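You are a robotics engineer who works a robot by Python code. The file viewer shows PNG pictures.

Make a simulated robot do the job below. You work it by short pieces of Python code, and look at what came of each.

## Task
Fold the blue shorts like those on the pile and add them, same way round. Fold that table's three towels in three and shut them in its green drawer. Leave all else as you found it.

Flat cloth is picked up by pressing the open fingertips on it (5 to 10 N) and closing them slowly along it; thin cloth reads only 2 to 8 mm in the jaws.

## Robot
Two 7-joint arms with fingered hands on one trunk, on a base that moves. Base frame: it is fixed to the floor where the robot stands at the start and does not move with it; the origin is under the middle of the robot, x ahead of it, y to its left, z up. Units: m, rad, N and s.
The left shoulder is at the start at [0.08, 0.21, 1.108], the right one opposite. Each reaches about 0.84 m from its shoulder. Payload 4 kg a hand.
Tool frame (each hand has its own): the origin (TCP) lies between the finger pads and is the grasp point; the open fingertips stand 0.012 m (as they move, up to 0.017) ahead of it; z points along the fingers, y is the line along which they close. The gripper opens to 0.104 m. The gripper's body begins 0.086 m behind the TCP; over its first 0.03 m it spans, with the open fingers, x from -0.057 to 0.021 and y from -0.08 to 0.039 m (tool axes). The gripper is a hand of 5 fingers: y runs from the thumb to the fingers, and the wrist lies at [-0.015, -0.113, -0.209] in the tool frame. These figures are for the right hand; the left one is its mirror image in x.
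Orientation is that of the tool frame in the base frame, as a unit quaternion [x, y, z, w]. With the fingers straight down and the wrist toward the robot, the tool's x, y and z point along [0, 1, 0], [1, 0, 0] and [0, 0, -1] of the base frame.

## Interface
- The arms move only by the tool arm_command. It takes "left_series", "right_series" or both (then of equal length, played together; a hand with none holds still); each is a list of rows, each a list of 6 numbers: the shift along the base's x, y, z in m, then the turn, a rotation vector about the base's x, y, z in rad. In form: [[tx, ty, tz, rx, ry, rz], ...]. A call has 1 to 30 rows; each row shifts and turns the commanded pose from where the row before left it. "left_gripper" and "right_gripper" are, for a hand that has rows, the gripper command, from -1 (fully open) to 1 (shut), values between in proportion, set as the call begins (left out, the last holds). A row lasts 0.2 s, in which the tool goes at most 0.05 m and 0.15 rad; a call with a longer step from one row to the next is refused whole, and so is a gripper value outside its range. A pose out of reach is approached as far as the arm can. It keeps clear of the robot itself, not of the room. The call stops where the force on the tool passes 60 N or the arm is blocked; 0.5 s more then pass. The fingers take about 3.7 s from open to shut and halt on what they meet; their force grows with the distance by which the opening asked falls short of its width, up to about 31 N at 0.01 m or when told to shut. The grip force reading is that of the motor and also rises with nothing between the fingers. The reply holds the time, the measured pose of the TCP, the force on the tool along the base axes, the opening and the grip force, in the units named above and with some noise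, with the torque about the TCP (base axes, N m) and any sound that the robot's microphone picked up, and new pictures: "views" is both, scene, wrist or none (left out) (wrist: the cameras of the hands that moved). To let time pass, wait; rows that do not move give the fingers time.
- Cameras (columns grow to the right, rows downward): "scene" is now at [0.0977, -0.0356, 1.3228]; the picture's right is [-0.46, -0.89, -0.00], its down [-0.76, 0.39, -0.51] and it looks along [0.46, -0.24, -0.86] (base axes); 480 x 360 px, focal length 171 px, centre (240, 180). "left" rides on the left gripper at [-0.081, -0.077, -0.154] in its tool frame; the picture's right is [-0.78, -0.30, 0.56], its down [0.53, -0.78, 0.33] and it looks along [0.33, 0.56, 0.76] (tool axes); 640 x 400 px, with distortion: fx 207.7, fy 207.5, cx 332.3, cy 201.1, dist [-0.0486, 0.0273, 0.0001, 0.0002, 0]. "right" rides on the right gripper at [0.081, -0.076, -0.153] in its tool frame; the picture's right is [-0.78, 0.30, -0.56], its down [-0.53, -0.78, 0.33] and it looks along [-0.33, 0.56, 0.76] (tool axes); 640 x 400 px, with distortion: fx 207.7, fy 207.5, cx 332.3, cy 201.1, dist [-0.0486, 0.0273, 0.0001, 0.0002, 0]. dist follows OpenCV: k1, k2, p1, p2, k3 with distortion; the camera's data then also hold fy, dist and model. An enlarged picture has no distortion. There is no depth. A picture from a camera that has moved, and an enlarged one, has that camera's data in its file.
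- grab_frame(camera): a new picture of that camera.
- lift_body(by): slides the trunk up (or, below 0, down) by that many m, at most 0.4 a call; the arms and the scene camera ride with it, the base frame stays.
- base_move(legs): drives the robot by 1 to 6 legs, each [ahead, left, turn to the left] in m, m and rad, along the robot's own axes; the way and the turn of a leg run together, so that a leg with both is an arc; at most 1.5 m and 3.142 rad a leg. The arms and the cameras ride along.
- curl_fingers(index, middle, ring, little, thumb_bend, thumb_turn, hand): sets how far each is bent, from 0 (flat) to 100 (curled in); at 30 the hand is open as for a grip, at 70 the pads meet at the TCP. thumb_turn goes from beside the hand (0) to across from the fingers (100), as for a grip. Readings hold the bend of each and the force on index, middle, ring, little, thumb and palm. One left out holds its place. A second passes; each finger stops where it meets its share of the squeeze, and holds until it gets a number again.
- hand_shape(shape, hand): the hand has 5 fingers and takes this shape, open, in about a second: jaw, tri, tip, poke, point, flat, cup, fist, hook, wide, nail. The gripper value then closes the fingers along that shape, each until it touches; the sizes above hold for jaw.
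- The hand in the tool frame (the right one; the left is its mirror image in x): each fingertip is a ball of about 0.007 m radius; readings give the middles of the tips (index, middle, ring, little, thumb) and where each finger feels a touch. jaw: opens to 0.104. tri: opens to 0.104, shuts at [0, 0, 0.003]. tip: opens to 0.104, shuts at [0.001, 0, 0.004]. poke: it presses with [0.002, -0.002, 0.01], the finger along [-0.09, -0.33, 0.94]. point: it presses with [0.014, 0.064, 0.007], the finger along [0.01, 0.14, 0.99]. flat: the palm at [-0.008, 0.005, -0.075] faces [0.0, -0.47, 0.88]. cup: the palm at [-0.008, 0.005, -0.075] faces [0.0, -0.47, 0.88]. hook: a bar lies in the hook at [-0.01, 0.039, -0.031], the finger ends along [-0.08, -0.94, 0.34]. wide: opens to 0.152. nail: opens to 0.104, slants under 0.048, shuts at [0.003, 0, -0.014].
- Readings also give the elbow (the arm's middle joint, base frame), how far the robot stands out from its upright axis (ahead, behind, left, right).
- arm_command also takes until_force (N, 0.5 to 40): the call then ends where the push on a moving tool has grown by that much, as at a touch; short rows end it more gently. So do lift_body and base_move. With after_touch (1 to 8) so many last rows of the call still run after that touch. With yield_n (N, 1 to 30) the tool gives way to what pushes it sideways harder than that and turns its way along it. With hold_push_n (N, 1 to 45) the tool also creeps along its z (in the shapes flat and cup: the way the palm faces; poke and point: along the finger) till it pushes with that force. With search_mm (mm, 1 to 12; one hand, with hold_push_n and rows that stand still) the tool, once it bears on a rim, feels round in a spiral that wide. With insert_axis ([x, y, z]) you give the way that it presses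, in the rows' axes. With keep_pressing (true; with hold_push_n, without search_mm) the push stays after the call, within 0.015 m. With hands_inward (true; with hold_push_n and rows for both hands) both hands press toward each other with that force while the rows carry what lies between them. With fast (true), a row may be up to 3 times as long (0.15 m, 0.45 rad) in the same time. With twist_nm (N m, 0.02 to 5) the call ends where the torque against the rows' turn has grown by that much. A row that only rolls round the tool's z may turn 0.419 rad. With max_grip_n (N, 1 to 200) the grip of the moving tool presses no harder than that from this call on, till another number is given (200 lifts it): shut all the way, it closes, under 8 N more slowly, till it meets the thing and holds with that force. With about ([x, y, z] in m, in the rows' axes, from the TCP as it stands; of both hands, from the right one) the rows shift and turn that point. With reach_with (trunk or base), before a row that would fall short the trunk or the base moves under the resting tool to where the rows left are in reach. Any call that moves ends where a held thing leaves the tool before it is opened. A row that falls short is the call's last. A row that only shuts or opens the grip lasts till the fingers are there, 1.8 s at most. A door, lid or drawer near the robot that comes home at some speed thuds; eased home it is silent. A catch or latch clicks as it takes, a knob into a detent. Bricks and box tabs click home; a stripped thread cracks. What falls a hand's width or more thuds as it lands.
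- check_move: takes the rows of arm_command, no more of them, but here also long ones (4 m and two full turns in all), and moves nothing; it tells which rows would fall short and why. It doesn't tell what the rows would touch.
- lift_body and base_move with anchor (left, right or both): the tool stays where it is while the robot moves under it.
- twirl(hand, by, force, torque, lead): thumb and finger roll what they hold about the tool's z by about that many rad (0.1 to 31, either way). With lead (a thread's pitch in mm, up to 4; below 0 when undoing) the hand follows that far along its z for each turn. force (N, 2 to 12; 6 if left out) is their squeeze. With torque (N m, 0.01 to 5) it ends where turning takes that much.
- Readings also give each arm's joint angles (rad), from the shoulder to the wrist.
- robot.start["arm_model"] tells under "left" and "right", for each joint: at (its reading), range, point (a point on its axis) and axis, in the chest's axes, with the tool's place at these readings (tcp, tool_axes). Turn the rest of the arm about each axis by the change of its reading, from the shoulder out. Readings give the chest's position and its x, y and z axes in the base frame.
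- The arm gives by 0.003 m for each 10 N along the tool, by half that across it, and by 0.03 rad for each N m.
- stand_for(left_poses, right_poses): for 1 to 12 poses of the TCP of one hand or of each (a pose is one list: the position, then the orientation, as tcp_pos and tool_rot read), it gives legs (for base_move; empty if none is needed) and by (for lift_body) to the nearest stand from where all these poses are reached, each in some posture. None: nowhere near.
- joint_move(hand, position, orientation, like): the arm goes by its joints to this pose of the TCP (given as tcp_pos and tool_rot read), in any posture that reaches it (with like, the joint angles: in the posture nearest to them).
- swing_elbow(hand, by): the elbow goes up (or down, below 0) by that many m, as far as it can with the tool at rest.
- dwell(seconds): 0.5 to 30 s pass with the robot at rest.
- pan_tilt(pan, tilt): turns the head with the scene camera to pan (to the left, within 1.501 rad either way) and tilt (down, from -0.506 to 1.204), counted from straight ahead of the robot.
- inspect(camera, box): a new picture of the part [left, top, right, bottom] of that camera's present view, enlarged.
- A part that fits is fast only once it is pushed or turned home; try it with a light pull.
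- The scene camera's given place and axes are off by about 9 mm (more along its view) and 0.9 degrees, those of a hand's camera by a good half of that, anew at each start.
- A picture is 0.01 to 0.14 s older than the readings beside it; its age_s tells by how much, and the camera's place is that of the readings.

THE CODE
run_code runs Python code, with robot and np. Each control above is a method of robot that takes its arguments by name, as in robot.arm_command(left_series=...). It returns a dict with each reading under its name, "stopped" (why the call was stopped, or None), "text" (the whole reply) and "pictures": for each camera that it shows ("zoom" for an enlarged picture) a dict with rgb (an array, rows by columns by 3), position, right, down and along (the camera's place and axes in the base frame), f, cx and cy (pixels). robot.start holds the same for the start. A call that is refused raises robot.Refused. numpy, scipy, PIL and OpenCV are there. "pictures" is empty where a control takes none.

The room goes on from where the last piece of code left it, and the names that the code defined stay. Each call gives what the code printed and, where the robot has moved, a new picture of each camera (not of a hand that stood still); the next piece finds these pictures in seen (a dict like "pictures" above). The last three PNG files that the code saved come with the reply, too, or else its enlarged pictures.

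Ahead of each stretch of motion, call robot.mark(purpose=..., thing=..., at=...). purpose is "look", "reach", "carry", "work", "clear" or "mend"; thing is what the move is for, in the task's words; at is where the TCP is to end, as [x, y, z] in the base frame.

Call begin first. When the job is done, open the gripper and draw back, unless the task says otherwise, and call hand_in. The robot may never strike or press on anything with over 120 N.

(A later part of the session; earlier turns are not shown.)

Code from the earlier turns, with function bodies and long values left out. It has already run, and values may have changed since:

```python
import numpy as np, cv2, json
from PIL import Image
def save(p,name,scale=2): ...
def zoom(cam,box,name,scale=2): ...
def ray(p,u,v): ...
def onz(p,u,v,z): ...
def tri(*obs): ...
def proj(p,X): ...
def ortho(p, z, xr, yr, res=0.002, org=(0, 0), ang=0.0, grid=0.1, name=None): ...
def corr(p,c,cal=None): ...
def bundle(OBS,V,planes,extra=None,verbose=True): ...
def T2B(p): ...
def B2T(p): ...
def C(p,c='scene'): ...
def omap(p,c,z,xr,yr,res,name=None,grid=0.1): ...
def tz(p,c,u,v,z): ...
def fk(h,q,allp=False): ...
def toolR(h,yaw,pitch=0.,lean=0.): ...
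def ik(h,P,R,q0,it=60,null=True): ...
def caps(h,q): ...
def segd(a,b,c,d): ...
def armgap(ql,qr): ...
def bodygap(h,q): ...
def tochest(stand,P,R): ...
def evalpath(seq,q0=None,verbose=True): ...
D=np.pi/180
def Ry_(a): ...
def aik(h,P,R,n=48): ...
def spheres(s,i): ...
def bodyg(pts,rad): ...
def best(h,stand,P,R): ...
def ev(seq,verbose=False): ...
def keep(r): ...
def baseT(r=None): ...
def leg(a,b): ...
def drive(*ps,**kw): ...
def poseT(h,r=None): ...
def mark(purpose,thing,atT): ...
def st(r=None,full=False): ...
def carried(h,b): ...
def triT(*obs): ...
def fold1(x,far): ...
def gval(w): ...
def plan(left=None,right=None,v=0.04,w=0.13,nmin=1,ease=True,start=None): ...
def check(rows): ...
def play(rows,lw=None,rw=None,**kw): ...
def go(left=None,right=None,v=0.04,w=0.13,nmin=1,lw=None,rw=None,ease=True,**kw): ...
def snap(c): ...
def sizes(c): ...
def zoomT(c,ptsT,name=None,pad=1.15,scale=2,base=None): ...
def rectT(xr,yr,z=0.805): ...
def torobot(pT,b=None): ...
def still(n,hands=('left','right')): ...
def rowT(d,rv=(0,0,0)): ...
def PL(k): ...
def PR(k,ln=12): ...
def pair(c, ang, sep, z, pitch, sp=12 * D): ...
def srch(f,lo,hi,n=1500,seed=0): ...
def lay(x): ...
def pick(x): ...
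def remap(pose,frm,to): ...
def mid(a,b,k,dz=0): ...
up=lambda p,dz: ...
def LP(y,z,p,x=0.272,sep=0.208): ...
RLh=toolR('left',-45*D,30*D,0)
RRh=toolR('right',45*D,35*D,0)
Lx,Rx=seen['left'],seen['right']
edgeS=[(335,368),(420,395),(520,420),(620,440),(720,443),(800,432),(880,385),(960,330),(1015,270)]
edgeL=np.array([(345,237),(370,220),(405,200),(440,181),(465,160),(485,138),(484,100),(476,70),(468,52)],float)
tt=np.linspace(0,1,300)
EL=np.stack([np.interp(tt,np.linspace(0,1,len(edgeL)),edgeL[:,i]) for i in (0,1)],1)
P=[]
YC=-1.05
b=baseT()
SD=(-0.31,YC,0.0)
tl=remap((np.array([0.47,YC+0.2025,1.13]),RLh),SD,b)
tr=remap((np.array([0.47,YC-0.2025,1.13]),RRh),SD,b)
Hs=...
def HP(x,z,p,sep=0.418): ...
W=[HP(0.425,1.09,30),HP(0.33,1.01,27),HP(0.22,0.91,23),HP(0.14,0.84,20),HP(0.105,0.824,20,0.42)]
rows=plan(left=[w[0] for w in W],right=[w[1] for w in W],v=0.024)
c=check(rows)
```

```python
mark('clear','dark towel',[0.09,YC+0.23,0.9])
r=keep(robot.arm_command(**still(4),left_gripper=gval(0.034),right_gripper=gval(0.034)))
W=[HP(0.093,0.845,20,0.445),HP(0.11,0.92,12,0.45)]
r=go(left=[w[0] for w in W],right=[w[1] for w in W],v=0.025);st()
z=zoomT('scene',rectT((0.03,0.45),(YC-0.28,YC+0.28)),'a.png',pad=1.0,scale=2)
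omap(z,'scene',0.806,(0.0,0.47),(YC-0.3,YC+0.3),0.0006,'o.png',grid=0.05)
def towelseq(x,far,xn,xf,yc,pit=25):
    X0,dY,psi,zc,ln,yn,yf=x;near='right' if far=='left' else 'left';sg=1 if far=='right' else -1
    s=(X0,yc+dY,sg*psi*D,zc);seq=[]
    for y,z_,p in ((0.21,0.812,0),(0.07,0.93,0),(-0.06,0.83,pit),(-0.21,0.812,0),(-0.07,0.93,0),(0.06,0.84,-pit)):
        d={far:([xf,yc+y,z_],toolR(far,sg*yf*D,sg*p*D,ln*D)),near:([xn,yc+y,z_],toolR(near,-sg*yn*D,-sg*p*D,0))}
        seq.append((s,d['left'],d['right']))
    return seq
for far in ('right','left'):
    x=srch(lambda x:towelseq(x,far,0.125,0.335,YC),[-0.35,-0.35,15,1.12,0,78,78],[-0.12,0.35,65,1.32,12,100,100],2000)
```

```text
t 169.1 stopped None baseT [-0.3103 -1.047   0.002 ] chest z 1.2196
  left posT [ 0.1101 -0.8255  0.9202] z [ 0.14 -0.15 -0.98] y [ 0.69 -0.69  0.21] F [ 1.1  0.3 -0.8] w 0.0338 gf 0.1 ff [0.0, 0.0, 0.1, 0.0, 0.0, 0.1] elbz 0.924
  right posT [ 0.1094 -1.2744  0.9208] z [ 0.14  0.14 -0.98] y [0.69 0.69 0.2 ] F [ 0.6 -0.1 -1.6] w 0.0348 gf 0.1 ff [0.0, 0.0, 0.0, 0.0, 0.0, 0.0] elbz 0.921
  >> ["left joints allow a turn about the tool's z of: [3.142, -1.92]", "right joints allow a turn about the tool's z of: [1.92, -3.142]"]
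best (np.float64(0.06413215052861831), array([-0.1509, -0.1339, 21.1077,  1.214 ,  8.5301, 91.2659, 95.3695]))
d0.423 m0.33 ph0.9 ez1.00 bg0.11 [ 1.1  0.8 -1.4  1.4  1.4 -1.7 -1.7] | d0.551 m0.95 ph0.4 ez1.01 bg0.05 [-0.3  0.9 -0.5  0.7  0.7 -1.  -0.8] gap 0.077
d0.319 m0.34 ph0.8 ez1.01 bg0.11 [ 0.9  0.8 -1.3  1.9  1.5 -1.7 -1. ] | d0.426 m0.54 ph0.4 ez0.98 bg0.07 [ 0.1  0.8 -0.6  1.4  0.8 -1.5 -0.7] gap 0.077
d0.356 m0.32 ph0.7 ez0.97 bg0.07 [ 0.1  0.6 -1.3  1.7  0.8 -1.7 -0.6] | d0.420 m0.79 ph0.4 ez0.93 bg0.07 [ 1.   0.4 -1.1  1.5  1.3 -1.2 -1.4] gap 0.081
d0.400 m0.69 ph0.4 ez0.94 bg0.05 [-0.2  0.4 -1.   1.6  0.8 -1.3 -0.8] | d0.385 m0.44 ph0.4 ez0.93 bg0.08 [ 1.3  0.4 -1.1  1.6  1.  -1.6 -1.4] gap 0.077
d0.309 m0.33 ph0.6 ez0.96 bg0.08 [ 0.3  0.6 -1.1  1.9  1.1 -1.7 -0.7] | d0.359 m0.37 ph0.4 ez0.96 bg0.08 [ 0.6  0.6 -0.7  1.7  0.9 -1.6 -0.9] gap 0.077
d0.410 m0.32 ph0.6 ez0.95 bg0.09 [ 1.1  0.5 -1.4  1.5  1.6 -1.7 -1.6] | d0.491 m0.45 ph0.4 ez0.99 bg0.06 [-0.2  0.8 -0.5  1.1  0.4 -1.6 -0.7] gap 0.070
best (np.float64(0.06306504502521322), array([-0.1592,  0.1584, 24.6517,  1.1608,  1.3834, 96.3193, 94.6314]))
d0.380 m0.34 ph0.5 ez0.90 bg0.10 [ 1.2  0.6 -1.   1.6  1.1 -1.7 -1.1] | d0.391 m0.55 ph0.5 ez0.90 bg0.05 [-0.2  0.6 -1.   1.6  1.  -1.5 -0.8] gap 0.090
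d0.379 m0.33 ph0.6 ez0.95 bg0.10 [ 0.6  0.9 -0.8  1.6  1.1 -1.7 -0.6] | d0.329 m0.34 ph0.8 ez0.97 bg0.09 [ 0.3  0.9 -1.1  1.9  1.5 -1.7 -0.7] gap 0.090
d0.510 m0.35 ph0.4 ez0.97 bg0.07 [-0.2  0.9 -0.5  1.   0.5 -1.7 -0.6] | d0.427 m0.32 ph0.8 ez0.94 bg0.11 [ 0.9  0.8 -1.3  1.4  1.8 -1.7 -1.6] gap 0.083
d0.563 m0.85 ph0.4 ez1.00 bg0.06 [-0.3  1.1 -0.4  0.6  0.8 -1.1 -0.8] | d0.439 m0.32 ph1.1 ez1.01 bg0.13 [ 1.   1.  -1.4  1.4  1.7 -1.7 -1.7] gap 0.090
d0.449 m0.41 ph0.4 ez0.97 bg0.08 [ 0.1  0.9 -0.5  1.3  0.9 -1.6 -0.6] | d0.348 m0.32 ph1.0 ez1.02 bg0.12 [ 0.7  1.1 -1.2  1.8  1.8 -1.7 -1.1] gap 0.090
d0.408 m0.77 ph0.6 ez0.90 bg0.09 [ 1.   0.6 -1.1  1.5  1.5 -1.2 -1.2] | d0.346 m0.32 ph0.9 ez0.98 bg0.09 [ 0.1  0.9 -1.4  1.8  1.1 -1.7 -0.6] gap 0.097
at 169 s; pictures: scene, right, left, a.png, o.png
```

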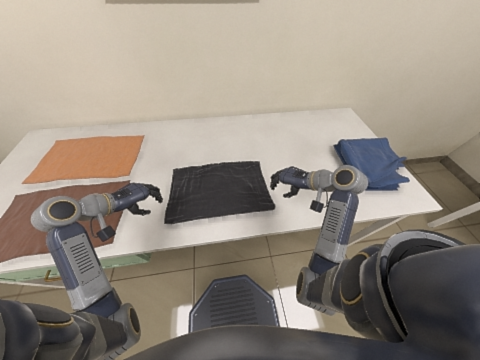

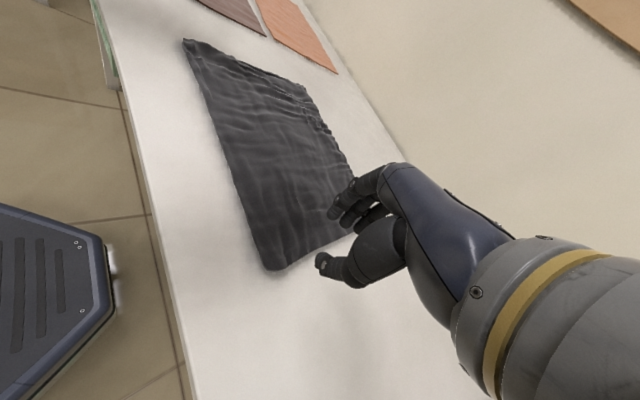

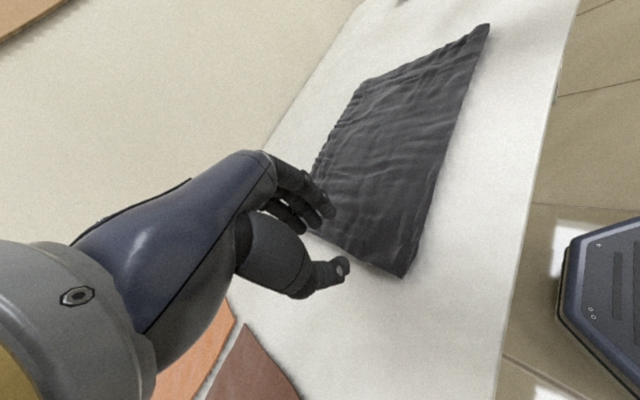

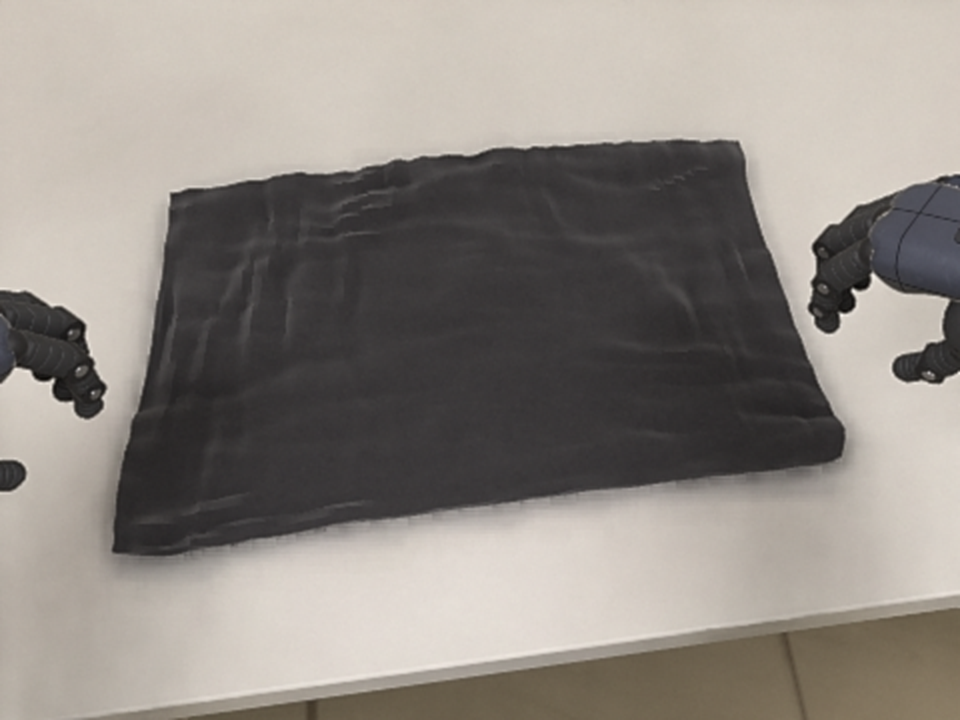

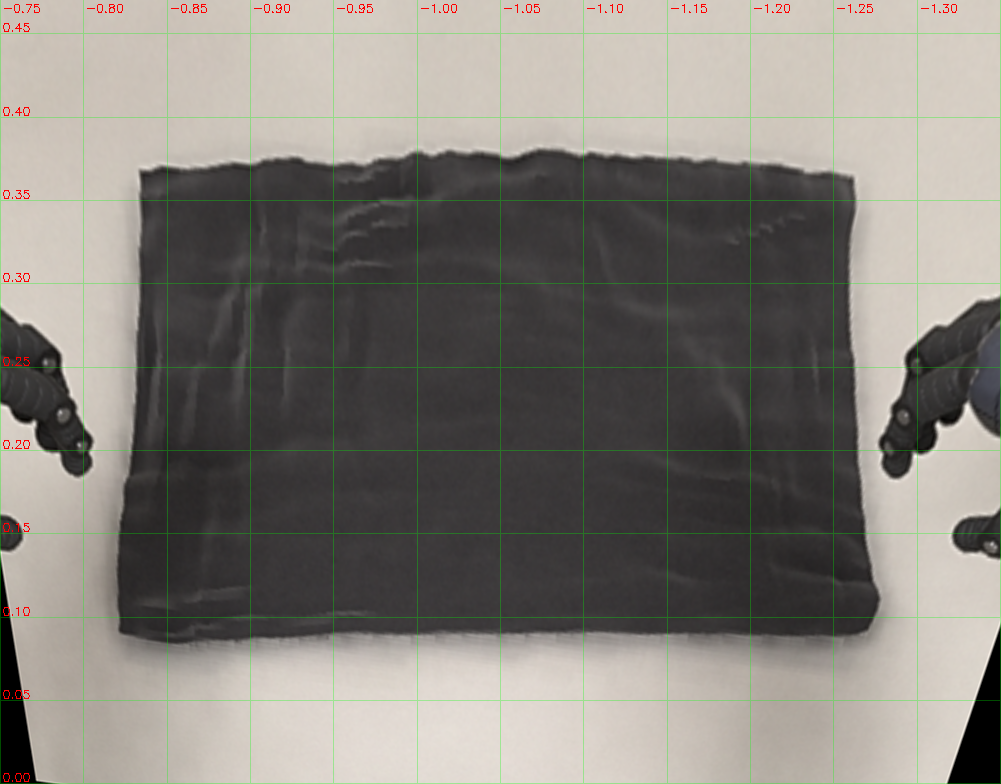

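```python
zoomT('right',rectT((0.07,0.14),(-1.29,-1.22),0.81),'a.png',scale=1.4)
zoomT('scene',rectT((0.07,0.14),(-1.29,-1.22),0.81),'b.png',scale=1.6);
```

```text
at 169 s; pictures: a.png, b.png
```

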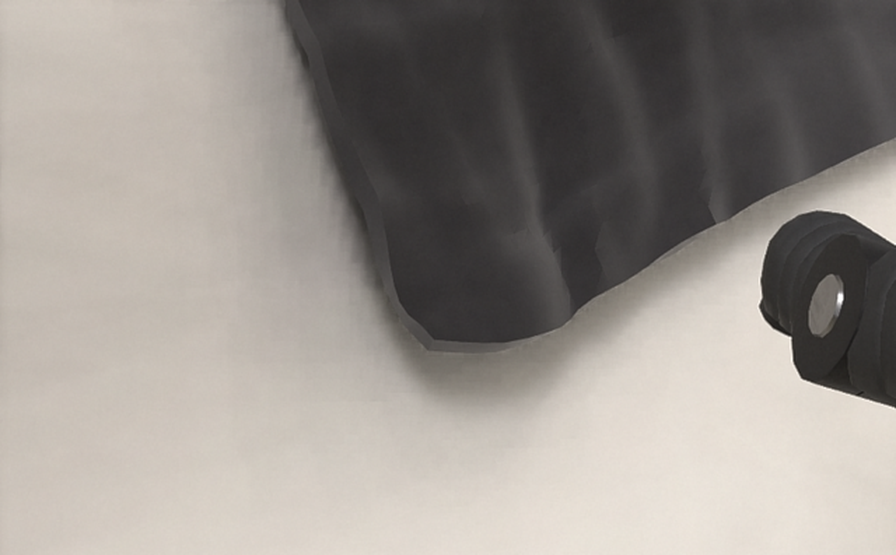

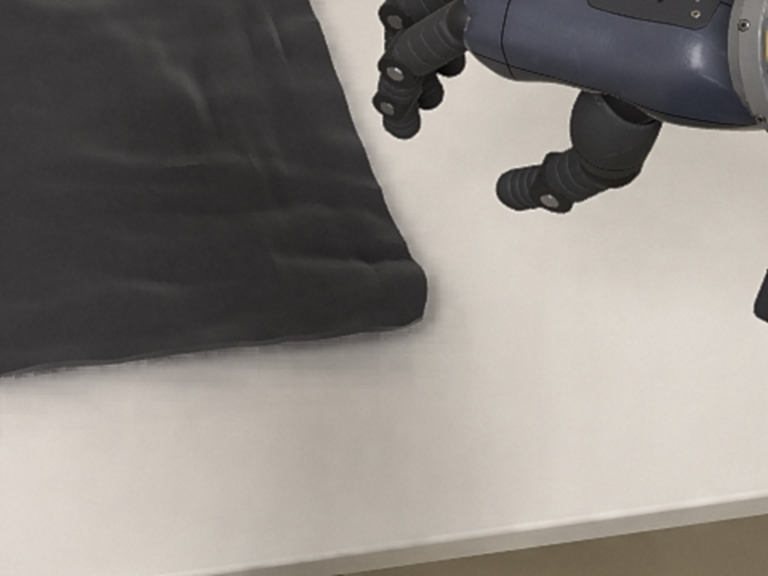

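```python
def RN(p=0,ln=0): return toolR('left',-90*D,-p*D,ln*D)    # near hand; p>0: fingers point to +Y
def RF(p=0,ln=3): return toolR('right',90*D,p*D,ln*D)
WO=0.036;TIP=WO/2+0.007
def edge_poses(en,ef,sg,z,ln=3,out=0.005):
    # sg=-1: fold toward -Y (left edge), +1: toward +Y ; en, ef: (X,Y) of the edge at the two pinches
    return ([en[0],en[1]+sg*(TIP-out),z],RN()),([ef[0],ef[1]+sg*(TIP-out),z],RF(0,ln))
SF=(-0.17,YC-0.14,25*D)
en,ef=(0.115,-0.822),(0.33,-0.834)
mark('reach','dark towel, left end',[0.115,-0.84,0.86])
drive(SF)
a,b2=edge_poses(en,ef,-1,0.86)
l0,r0=poseT('left'),poseT('right');print(l0[0],r0[0])
rows=plan(left=[mid(l0,a,0.6,0.02),a],right=[mid(r0,b2,0.6,0.02),b2])
c=check(rows)
if 'every row is in reach' in c['text']:
    play(rows,lw=WO,rw=WO);st(full=True)
    L1_,R1_=snap('left'),snap('right')
    Image.fromarray(np.hstack([omap(p,c,0.806,(0.03,0.42),(-0.98,-0.76),0.0006,grid=0.02) for p,c in ((L1_,'left'),(R1_,'right'))])).save('o.png')
```

```text
legs [[ 0.107 -0.171  0.434]] -> [-0.1699 -1.1946  0.441 ] stopped None
[ 0.1141 -0.812   0.9199] [ 0.3081 -1.2174  0.9196]
check: 11 rows; every row is in reach
left fingertips at the last pose, as now bent (base frame): [[0.401, -0.906, 0.856], [0.417, -0.909, 0.856], [0.433, -0.912, 0.86], [0.448, -0.916, 0.872], [0.415, -0.859, 0.857]]
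right fingertips at the last pose, as now bent (base frame): [[0.618, -0.907, 0.856], [0.635, -0.91, 0.857], [0.652, -0.912, 0.862], [0.666, -0.912, 0.875], [0.616, -0.956, 0.858]]
t 174.5 stopped None baseT [-0.1699 -1.1947  0.441 ] chest z 1.2192
  left posT [ 0.1149 -0.8417  0.8605] z [-0.   -0.01 -1.  ] y [ 0.   -1.    0.01] F [ 1.5  0.8 -0.2] w 0.0354 gf 0.0 ff [0.1, 0.1, 0.0, 0.0, 0.0, 0.1] elbz 1.005
     q [0.925, 0.798, -1.194, 1.443, 1.401, -1.803, -1.59] bend [56.0, 57.0, 56.0, 57.0, 56.0, 100.0] tips [[-0.0061, 0.0254, 0.0036], [0.0106, 0.0248, 0.0044], [0.027, 0.0256, 0.0001], [0.0419, 0.0265, -0.0113], [-0.0006, -0.0263, 0.0025]]
  right posT [ 0.3289 -0.8534  0.8604] z [ 0.06 -0.   -1.  ] y [ 0.  1. -0.] F [-0.2  0.6  0.4] w 0.0361 gf 0.0 ff [0.1, 0.0, 0.1, 0.1, 0.1, 0.0] elbz 1.02
     q [-0.194, 0.904, -0.504, 0.852, 0.709, -1.11, -0.634] bend [56.0, 56.0, 56.0, 56.0, 56.0, 100.0] tips [[0.0063, 0.0249, 0.0039], [-0.0114, 0.025, 0.0043], [-0.028, 0.0258, -0.0005], [-0.0433, 0.0274, -0.0114], [0.0001, -0.0258, 0.0029]]
  >> ["left joints allow a turn about the tool's z of: [1.92, -3.665]", "right joints allow a turn about the tool's z of: [1.92, -0.524]"]
at 175 s; pictures: scene, right, left, o.png
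```

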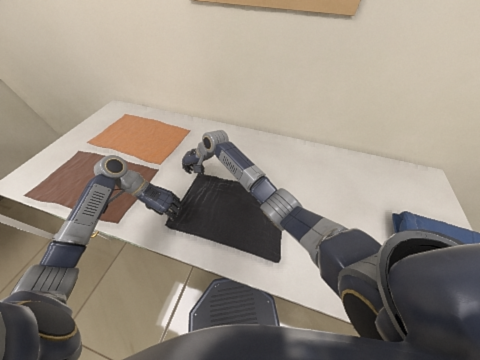

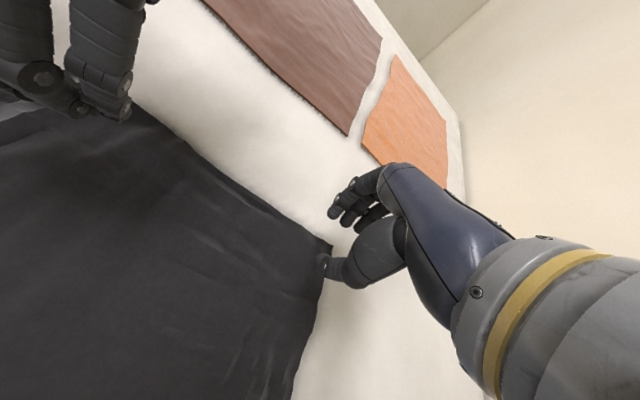

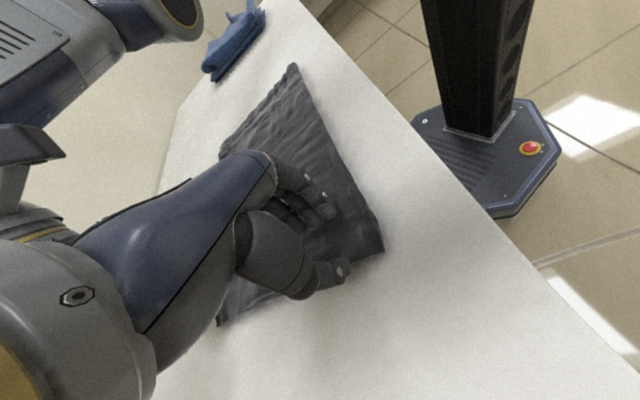

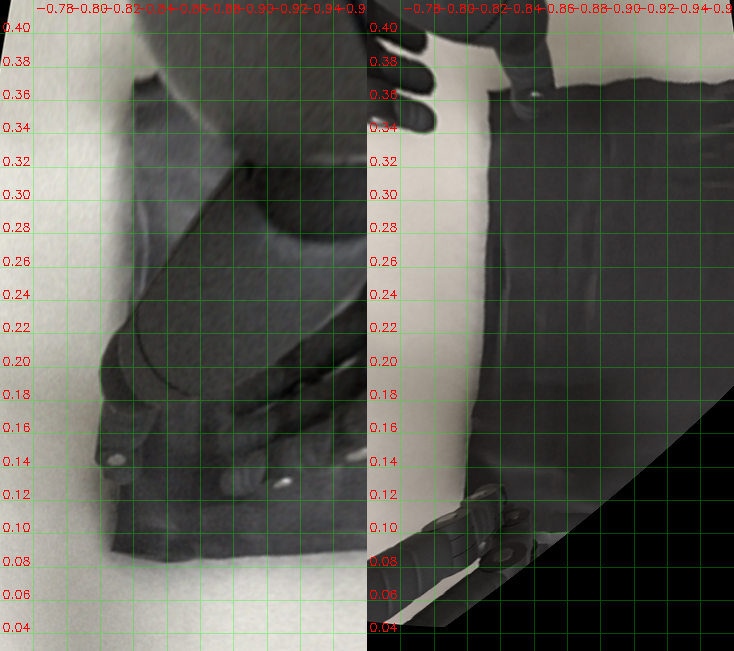

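```python
def pinch_edge(a,b2,sg,thing,push=7,npress=6,w=WO,shift=None):
    mark('reach',thing,a[0])
    go(left=[up(a,0.012),a],right=[up(b2,0.012),b2],v=0.022)
    r=keep(robot.arm_command(**still(npress),hold_push_n=push))
    for k in range(2):
        F=[r[h+'_ft_force'][2] for h in ('left','right')]
        if min(F)>4: break
        r=keep(robot.arm_command(**still(4),hold_push_n=push))
    print('pressed',[(round(poseT(h)[0][2],4),r[h+'_ft_force'][2]) for h in ('left','right')])
    n=int(round(w/2/0.0028));mark('work',thing+', pinch',a[0])
    if shift is None: sl=sr=(0,sg*0.0027,0)
    else: sl,sr=shift
    r=keep(robot.arm_command(left_series=[rowT(sl)]*n+[[0.]*6]*3,right_series=[rowT(sr)]*n+[[0.]*6]*3,left_gripper=1,right_gripper=1,hold_push_n=push))
    return r
en,ef=(0.115,-0.824),(0.33,-0.834)
a,b2=edge_poses(en,ef,-1,0.816)
pinch_edge(a,b2,-1,'dark towel, left end');st()
zoom('left',[250,160,420,310],'a.png',1.0);zoom('right',[260,160,430,310],'b.png',1.0)
def fold_path(tn,tf,sg,ln=3,pn=28,pf=35,zend=0.832,hmax=None):
    # tn, tf: final TCP (X,Y) of the near and far hand
    Lw,Rw=[],[]
    for h,t,Wl in (('left',tn,Lw),('right',tf,Rw)):
        p0=poseT(h)[0];r_=abs(t[1]-p0[1])/2;c=(t[1]+p0[1])/2;H=hmax or (r_*0.92)
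        for k,th in enumerate((25,55,90,125,155,180)):
            f=th/180;y=c-sg*r_*np.cos(th*D);zz=p0[2]+H*np.sin(th*D)*(1-0.12*f)+(zend-p0[2])*f;x=p0[0]+(t[0]-p0[0])*f
            pp=max(0,(f-0.25)/0.75)*-sg
            Wl.append(([x,y,zz],RN(pp*(pn if sg<0 else pf)) if h=='left' else RF(pp*(pf if sg<0 else pn),ln)))
    return Lw,Rw
Lw,Rw=fold_path((0.115,-1.066),(0.33,-1.054),-1)
rows=plan(left=Lw[:3],right=Rw[:3],v=0.02)
c=check(rows)
if 'every row is in reach' in c['text']:
    mark('work','dark towel, fold the left third in',Lw[2][0])
    play(rows);st()
    z=zoomT('scene',rectT((0.03,0.45),(YC-0.28,YC+0.28)),'c.png',pad=1.0,scale=2)
```

```text
pressed [(np.float64(0.8138), 6.8), (np.float64(0.8147), 6.9)]
t 179.8 stopped None baseT [-0.1699 -1.1947  0.441 ] chest z 1.2192
  left posT [ 0.1152 -0.8613  0.814 ] z [ 0.01  0.   -1.  ] y [ 0. -1. -0.] F [1.7 2.4 6.5] w 0.0 gf 30.9 ff [0.0, 0.0, 0.1, 0.0, 0.1, 0.0] elbz 0.986
  right posT [ 0.3309 -0.8703  0.8146] z [ 0.05  0.   -1.  ] y [0. 1. 0.] F [-1.3  1.4  7.8] w 0.0 gf 30.6 ff [0.0, 0.0, 0.1, 0.0, 0.0, 0.0] elbz 1.004
  >> ["left joints allow a turn about the tool's z of: [2.094, -2.618]", "right joints allow a turn about the tool's z of: [1.92, -0.524]"]
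check: 9 rows; every row is in reach
left fingertips at the last pose, as now bent (base frame): [[0.383, -1.004, 0.905], [0.402, -1.006, 0.906], [0.417, -1.007, 0.91], [0.431, -1.014, 0.921], [0.391, -0.991, 0.907]]
right fingertips at the last pose, as now bent (base frame): [[0.596, -1.032, 0.896], [0.616, -1.038, 0.897], [0.629, -1.044, 0.902], [0.643, -1.047, 0.914], [0.6, -1.048, 0.895]]
t 182.8 stopped None baseT [-0.1699 -1.1947  0.441 ] chest z 1.2191
  left posT [ 0.1144 -0.9627  0.9102] z [ 0.    0.16 -0.99] y [-0.   -0.99 -0.16] F [1.5 1.4 0.9] w 0.0 gf 31.1 ff [0.0, 0.0, 0.0, 0.1, 0.1, 0.0] elbz 1.011
  right posT [ 0.3299 -0.962   0.8994] z [ 0.06  0.2  -0.98] y [-0.    0.98  0.2 ] F [-0.4  0.7  0.6] w 0.0 gf 31.2 ff [0.0, 0.0, 0.0, 0.0, 0.0, 0.0] elbz 0.959
  >> ["left joints allow a turn about the tool's z of: [2.618, -4.538]", "right joints allow a turn about the tool's z of: [3.665, -2.269]"]
at 183 s; pictures: scene, right, left, a.png, b.png, c.png
```

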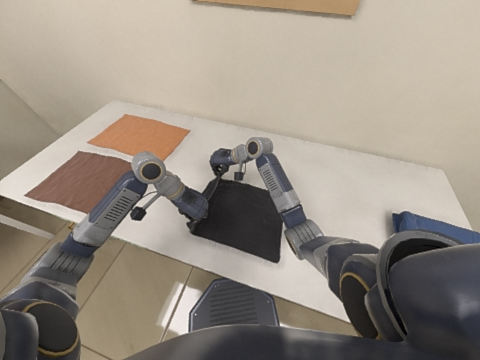

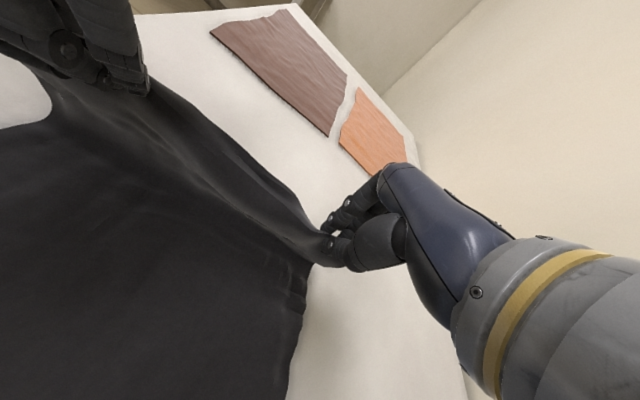

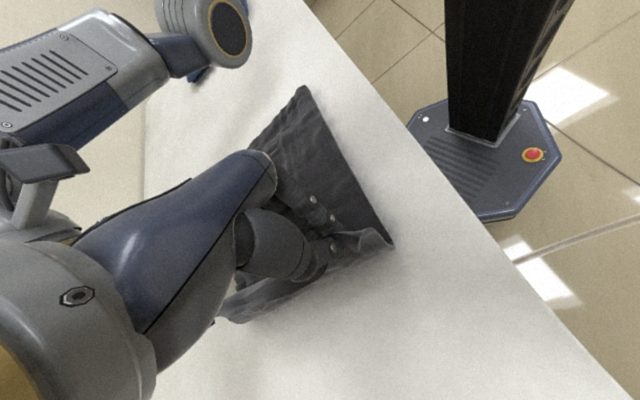

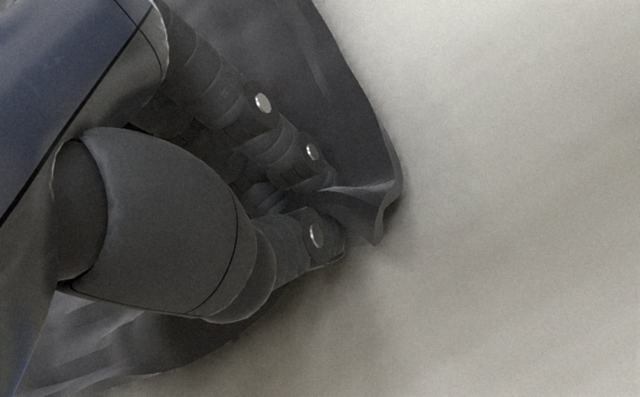

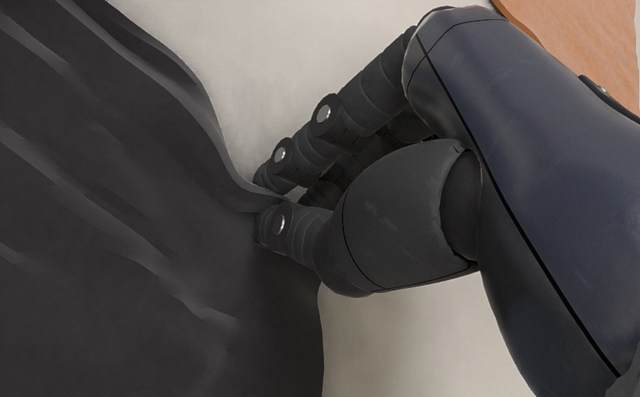

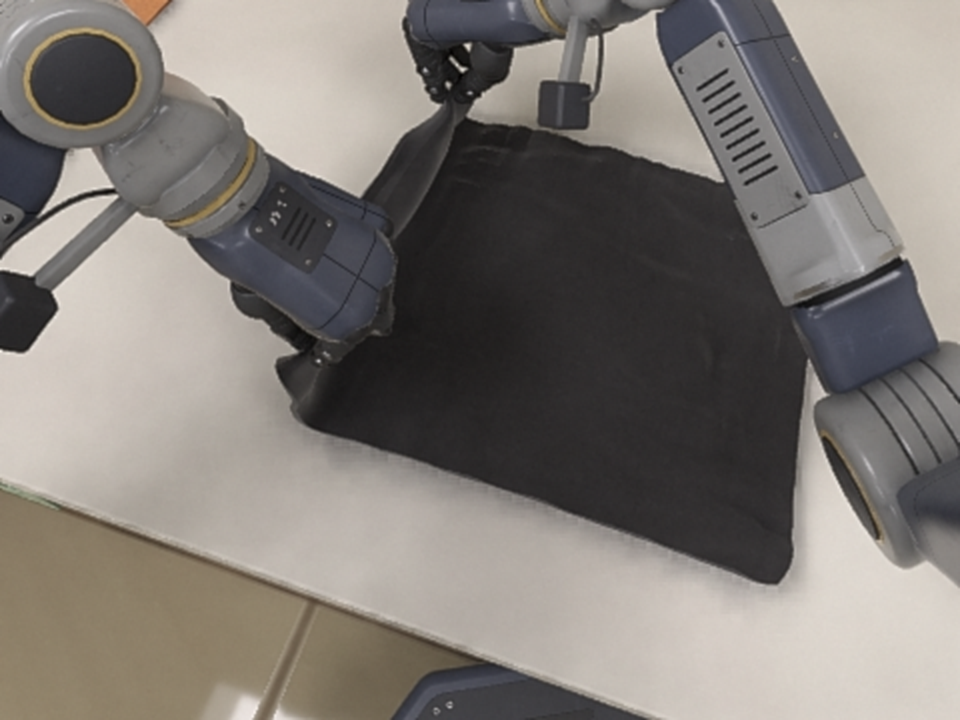

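```python
rows=plan(left=Lw[3:],right=Rw[3:],v=0.018)
c=check(rows)
if 'every row is in reach' in c['text']:
    mark('work','dark towel, fold the left third in',Lw[-1][0])
    play(rows)
    zoom('right',[130,60,450,340],'a.png',1.2)
    mark('clear','dark towel',Lw[-1][0])
    r=keep(robot.arm_command(**still(5),left_gripper=gval(WO),right_gripper=gval(WO)));st()
    zoom('left',[250,150,450,400],'b.png',1.2);zoom('right',[130,60,450,340],'c.png',1.2)
```

```text
check: 9 rows; every row is in reach
left fingertips at the last pose, as now bent (base frame): [[0.366, -1.105, 0.826], [0.385, -1.107, 0.828], [0.4, -1.109, 0.831], [0.413, -1.119, 0.841], [0.374, -1.093, 0.833]]
right fingertips at the last pose, as now bent (base frame): [[0.58, -1.121, 0.831], [0.601, -1.127, 0.832], [0.613, -1.136, 0.834], [0.626, -1.144, 0.845], [0.586, -1.136, 0.825]]
t 188.0 stopped None baseT [-0.1699 -1.1947  0.441 ] chest z 1.2198
  left posT [ 0.1154 -1.067   0.8317] z [-0.    0.47 -0.88] y [-0.   -0.88 -0.47] F [1.4 2.1 3.2] w 0.0372 gf 0.1 ff [0.1, 0.0, 0.0, 0.1, 0.0, 0.1] elbz 1.0101
  right posT [ 0.3299 -1.0547  0.8321] z [ 0.05  0.58 -0.82] y [0.   0.82 0.58] F [-0.3  0.2  0.7] w 0.0367 gf 0.1 ff [0.0, 0.0, 0.1, 0.0, 0.0, 0.0] elbz 0.923
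  >> ["left joints allow a turn about the tool's z of: [2.269, -2.094]", "right joints allow a turn about the tool's z of: [3.84, -2.269]"]
at 188 s; pictures: scene, right, left, a.png, b.png, c.png
```

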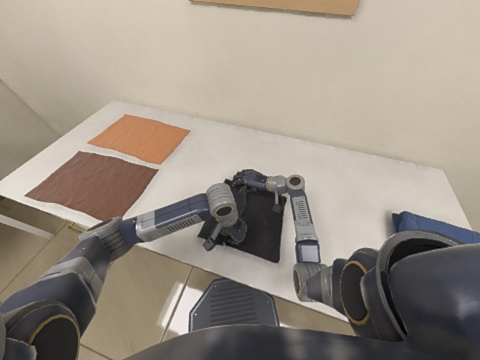

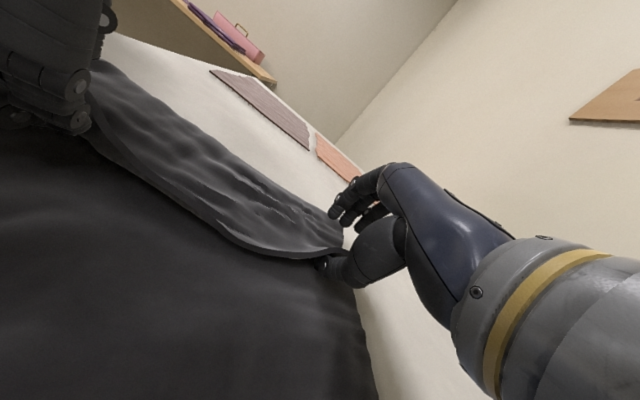

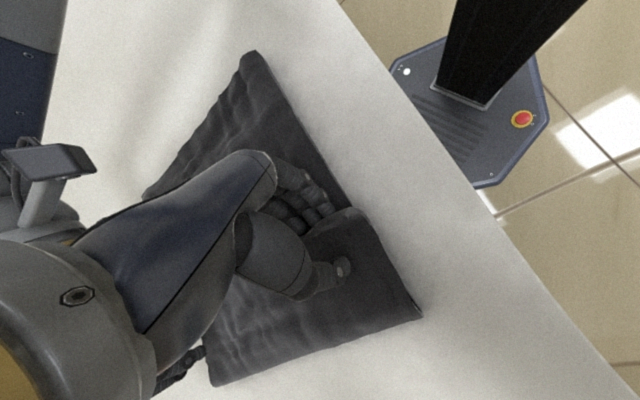

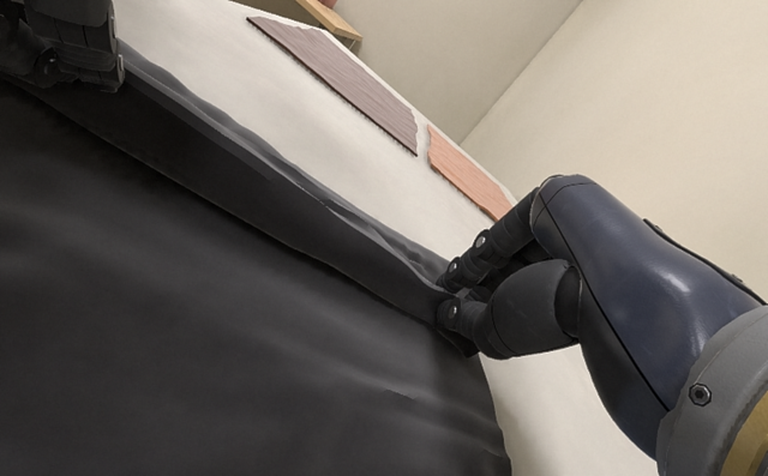

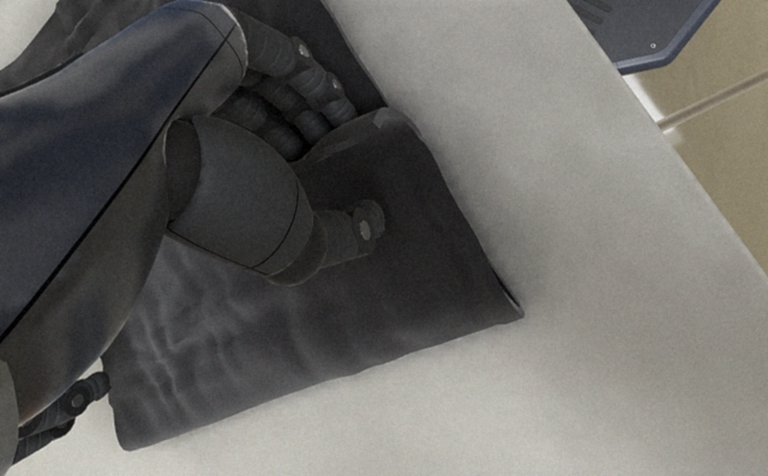

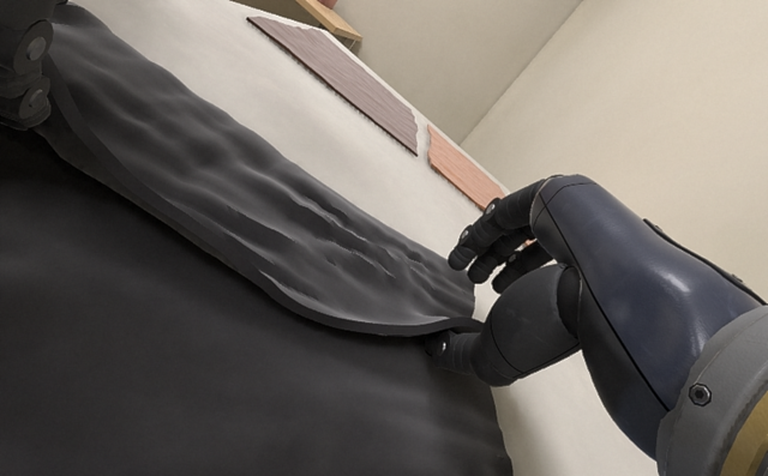

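```python
en,ef=(0.118,-1.27),(0.325,-1.261)
a,b2=edge_poses(en,ef,+1,0.86)
l0,r0=poseT('left'),poseT('right')
rows=plan(left=[(l0[0]+[0,-0.035,0.016],RN(26)),(l0[0]+[0,-0.10,0.045],RN(12)),a],right=[(r0[0]+[0,-0.035,0.016],RF(33)),(r0[0]+[0,-0.10,0.045],RF(15)),b2],v=0.026)
c=check(rows)
if 'every row is in reach' in c['text']:
    mark('reach','dark towel, right end',a[0])
    play(rows);st()
    L1_,R1_=snap('left'),snap('right');z=zoomT('scene',rectT((0.03,0.45),(YC-0.28,YC+0.15)),'c.png',pad=1.0,scale=1.6)
    Image.fromarray(np.hstack([omap(p,c,zz,(0.03,0.42),(-1.31,-0.93),0.0008,grid=0.05) for p,c,zz in ((z,'scene',0.81),(L1_,'left',0.807),(R1_,'right',0.807))])).save('o.png')
```

```text
check: 9 rows; every row is in reach
left fingertips at the last pose, as now bent (base frame): [[0.332, -1.308, 0.856], [0.349, -1.311, 0.856], [0.366, -1.314, 0.86], [0.379, -1.32, 0.872], [0.347, -1.259, 0.857]]
right fingertips at the last pose, as now bent (base frame): [[0.547, -1.287, 0.856], [0.564, -1.29, 0.857], [0.581, -1.292, 0.862], [0.595, -1.293, 0.875], [0.544, -1.338, 0.857]]
t 191.0 stopped None baseT [-0.1699 -1.1947  0.441 ] chest z 1.2198
  left posT [ 0.118  -1.25    0.8596] z [-0.    0.01 -1.  ] y [ 0.   -1.   -0.01] F [-0.2  2.9 -0.3] w 0.0372 gf 0.2 ff [0.0, 0.1, 0.1, 0.0, 0.0, 0.0] elbz 0.989
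  right posT [ 0.3251 -1.241   0.86  ] z [ 0.05  0.   -1.  ] y [-0.  1.  0.] F [1.  1.2 1.4] w 0.0367 gf 0.0 ff [0.1, 0.0, 0.1, 0.1, 0.0, 0.0] elbz 0.928
  >> ["left joints allow a turn about the tool's z of: [1.745, -1.92]", "right joints allow a turn about the tool's z of: [1.92, -2.618]"]
at 191 s; pictures: scene, right, left, c.png, o.png
```

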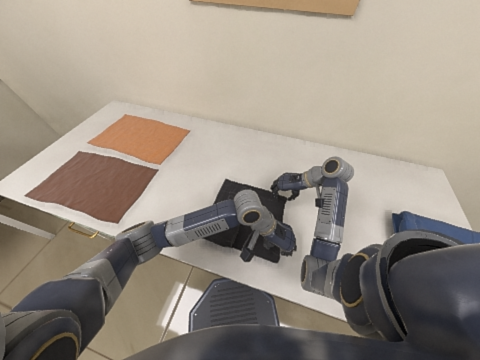

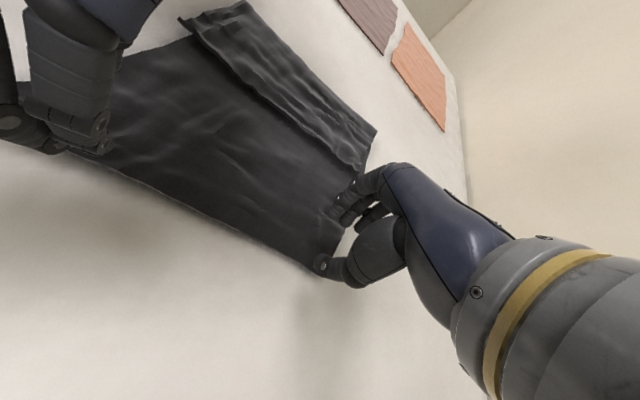

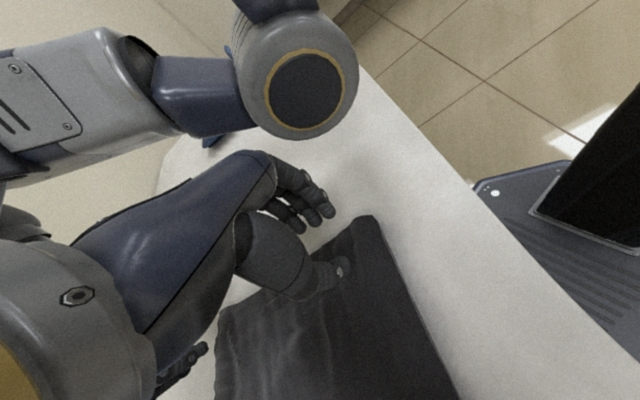

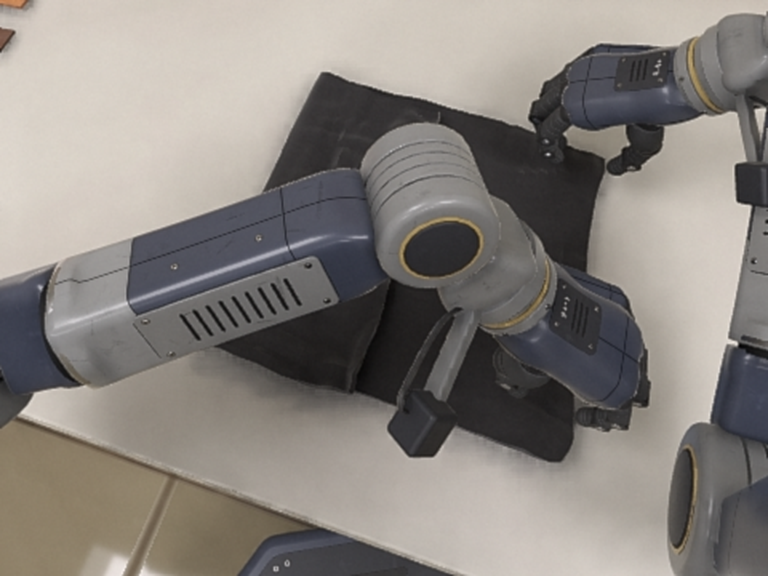

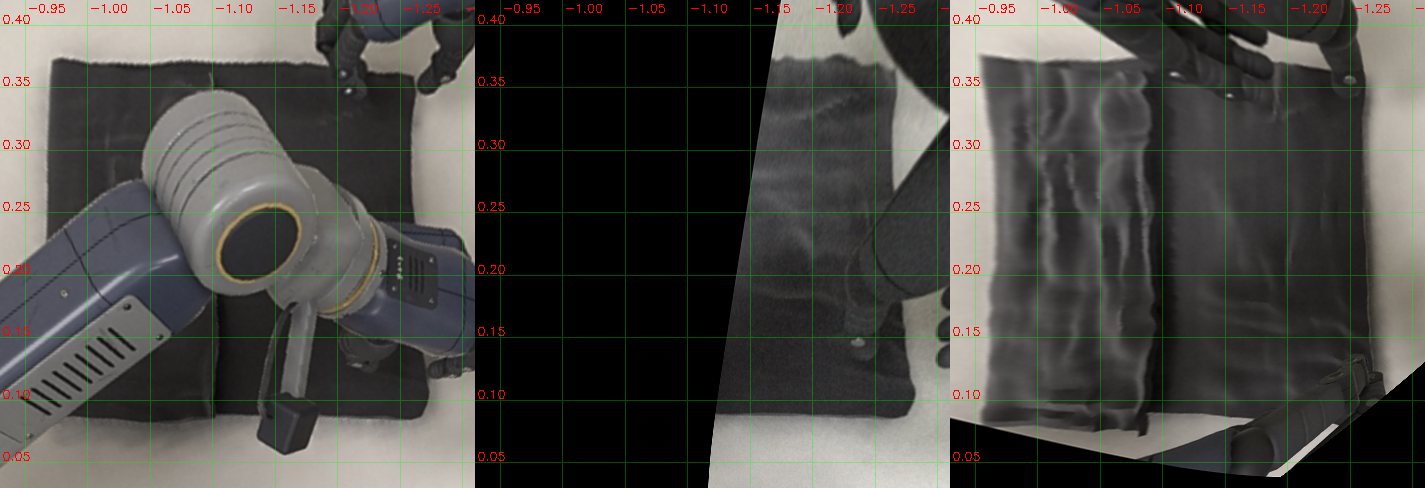

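```python
en,ef=(0.12,-1.272),(0.326,-1.262)
a,b2=edge_poses(en,ef,+1,0.816)
pinch_edge(a,b2,+1,'dark towel, right end');st()
Lw,Rw=fold_path((0.12,-1.018),(0.328,-1.025),+1,zend=0.842)
rows=plan(left=Lw,right=Rw,v=0.02)
c=check(rows)
if 'every row is in reach' in c['text']:
    mark('work','dark towel, fold the right third over',Lw[-1][0])
    play(rows);st()
    z=zoomT('scene',rectT((0.03,0.45),(YC-0.15,YC+0.15)),'c.png',pad=1.0,scale=1.6)
```

```text
pressed [(np.float64(0.8138), 7.4), (np.float64(0.8146), 6.7)]
t 196.2 stopped None baseT [-0.1698 -1.1947  0.441 ] chest z 1.2198
  left posT [ 0.1198 -1.2352  0.8147] z [ 0. -0. -1.] y [ 0. -1.  0.] F [1.7 2.7 7.8] w 0.0 gf 30.8 ff [0.1, 0.1, 0.0, 0.0, 0.1, 0.0] elbz 0.972
  right posT [ 0.3267 -1.2256  0.8149] z [ 0.06 -0.   -1.  ] y [-0.  1. -0.] F [-0.6 -0.9  7.6] w 0.0 gf 30.5 ff [0.1, 0.0, 0.0, 0.0, 0.0, 0.0] elbz 0.924
  >> ["left joints allow a turn about the tool's z of: [1.745, -2.094]", "right joints allow a turn about the tool's z of: [2.094, -2.618]"]
check: 17 rows; every row is in reach
left fingertips at the last pose, as now bent (base frame): [[0.378, -1.063, 0.838], [0.395, -1.066, 0.84], [0.412, -1.063, 0.839], [0.427, -1.059, 0.85], [0.386, -1.052, 0.832]]
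right fingertips at the last pose, as now bent (base frame): [[0.582, -1.098, 0.833], [0.6, -1.101, 0.835], [0.616, -1.105, 0.841], [0.632, -1.099, 0.851], [0.587, -1.111, 0.841]]
t 200.8 stopped None baseT [-0.1699 -1.1947  0.441 ] chest z 1.2196
  left posT [ 0.1206 -1.0185  0.8401] z [ 0.   -0.57 -0.82] y [ 0.   -0.82  0.57] F [-1.5  0.9 -1.4] w 0.0 gf 31.0 ff [0.0, 0.0, 0.0, 0.0, 0.0, 0.0] elbz 0.945
  right posT [ 0.3273 -1.0245  0.8401] z [ 0.05 -0.47 -0.88] y [ 0.    0.88 -0.47] F [1.4 0.9 0.9] w 0.0 gf 31.5 ff [0.0, 0.1, 0.0, 0.0, 0.1, 0.1] elbz 0.993
  >> ["left joints allow a turn about the tool's z of: [1.745, -3.84]", "right joints allow a turn about the tool's z of: [2.443, -0.873]"]
at 201 s; pictures: scene, right, left, c.png
```

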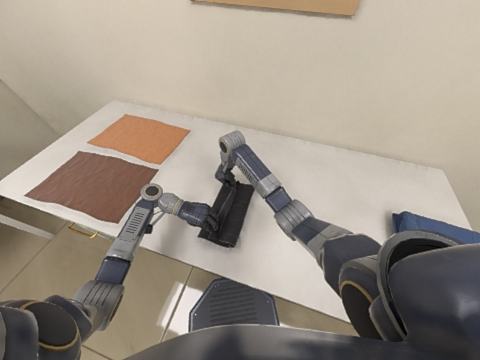

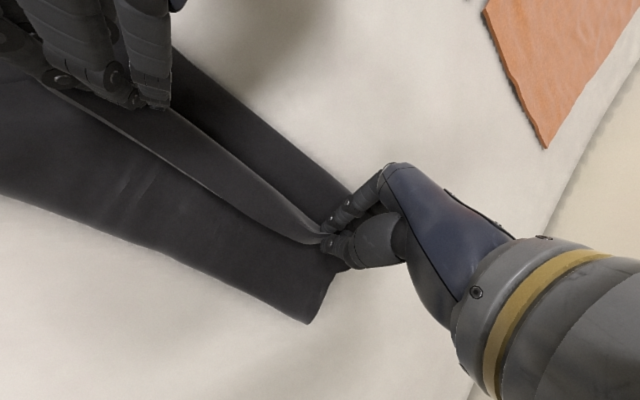

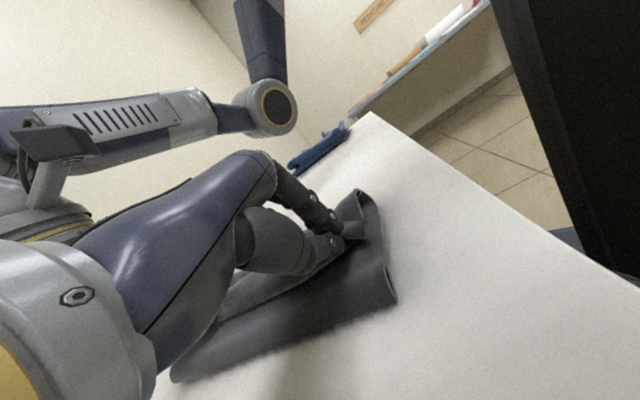

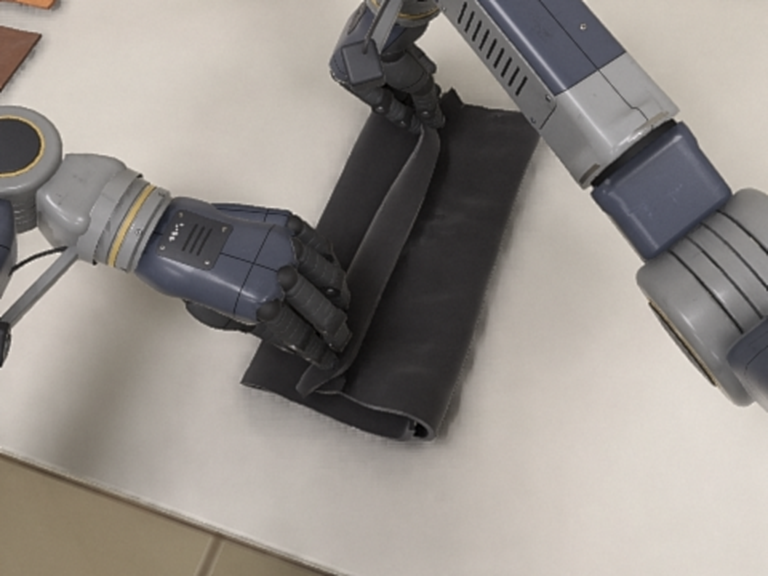

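```python
mark('clear','dark towel',[0.12,-0.93,0.89])
r=keep(robot.arm_command(**still(5),left_gripper=gval(WO),right_gripper=gval(WO)));st()
z=zoomT('scene',rectT((0.03,0.45),(YC-0.15,YC+0.15)),'c.png',pad=1.0,scale=1.6)
```

```text
t 203.5 stopped None baseT [-0.1699 -1.1947  0.441 ] chest z 1.2196
  left posT [ 0.1205 -1.0181  0.84  ] z [ 0.   -0.57 -0.82] y [ 0.   -0.82  0.57] F [-1.4  0.9 -1.8] w 0.0359 gf 0.2 ff [0.0, 0.1, 0.0, 0.0, 0.1, 0.1] elbz 0.945
  right posT [ 0.3279 -1.025   0.8401] z [ 0.05 -0.47 -0.88] y [ 0.    0.88 -0.47] F [1.3 0.4 0.2] w 0.0369 gf 0.1 ff [0.0, 0.0, 0.0, 0.0, 0.1, 0.0] elbz 0.993
  >> ["left joints allow a turn about the tool's z of: [1.745, -3.84]", "right joints allow a turn about the tool's z of: [2.443, -0.873]"]
at 203 s; pictures: scene, right, left, c.png
```

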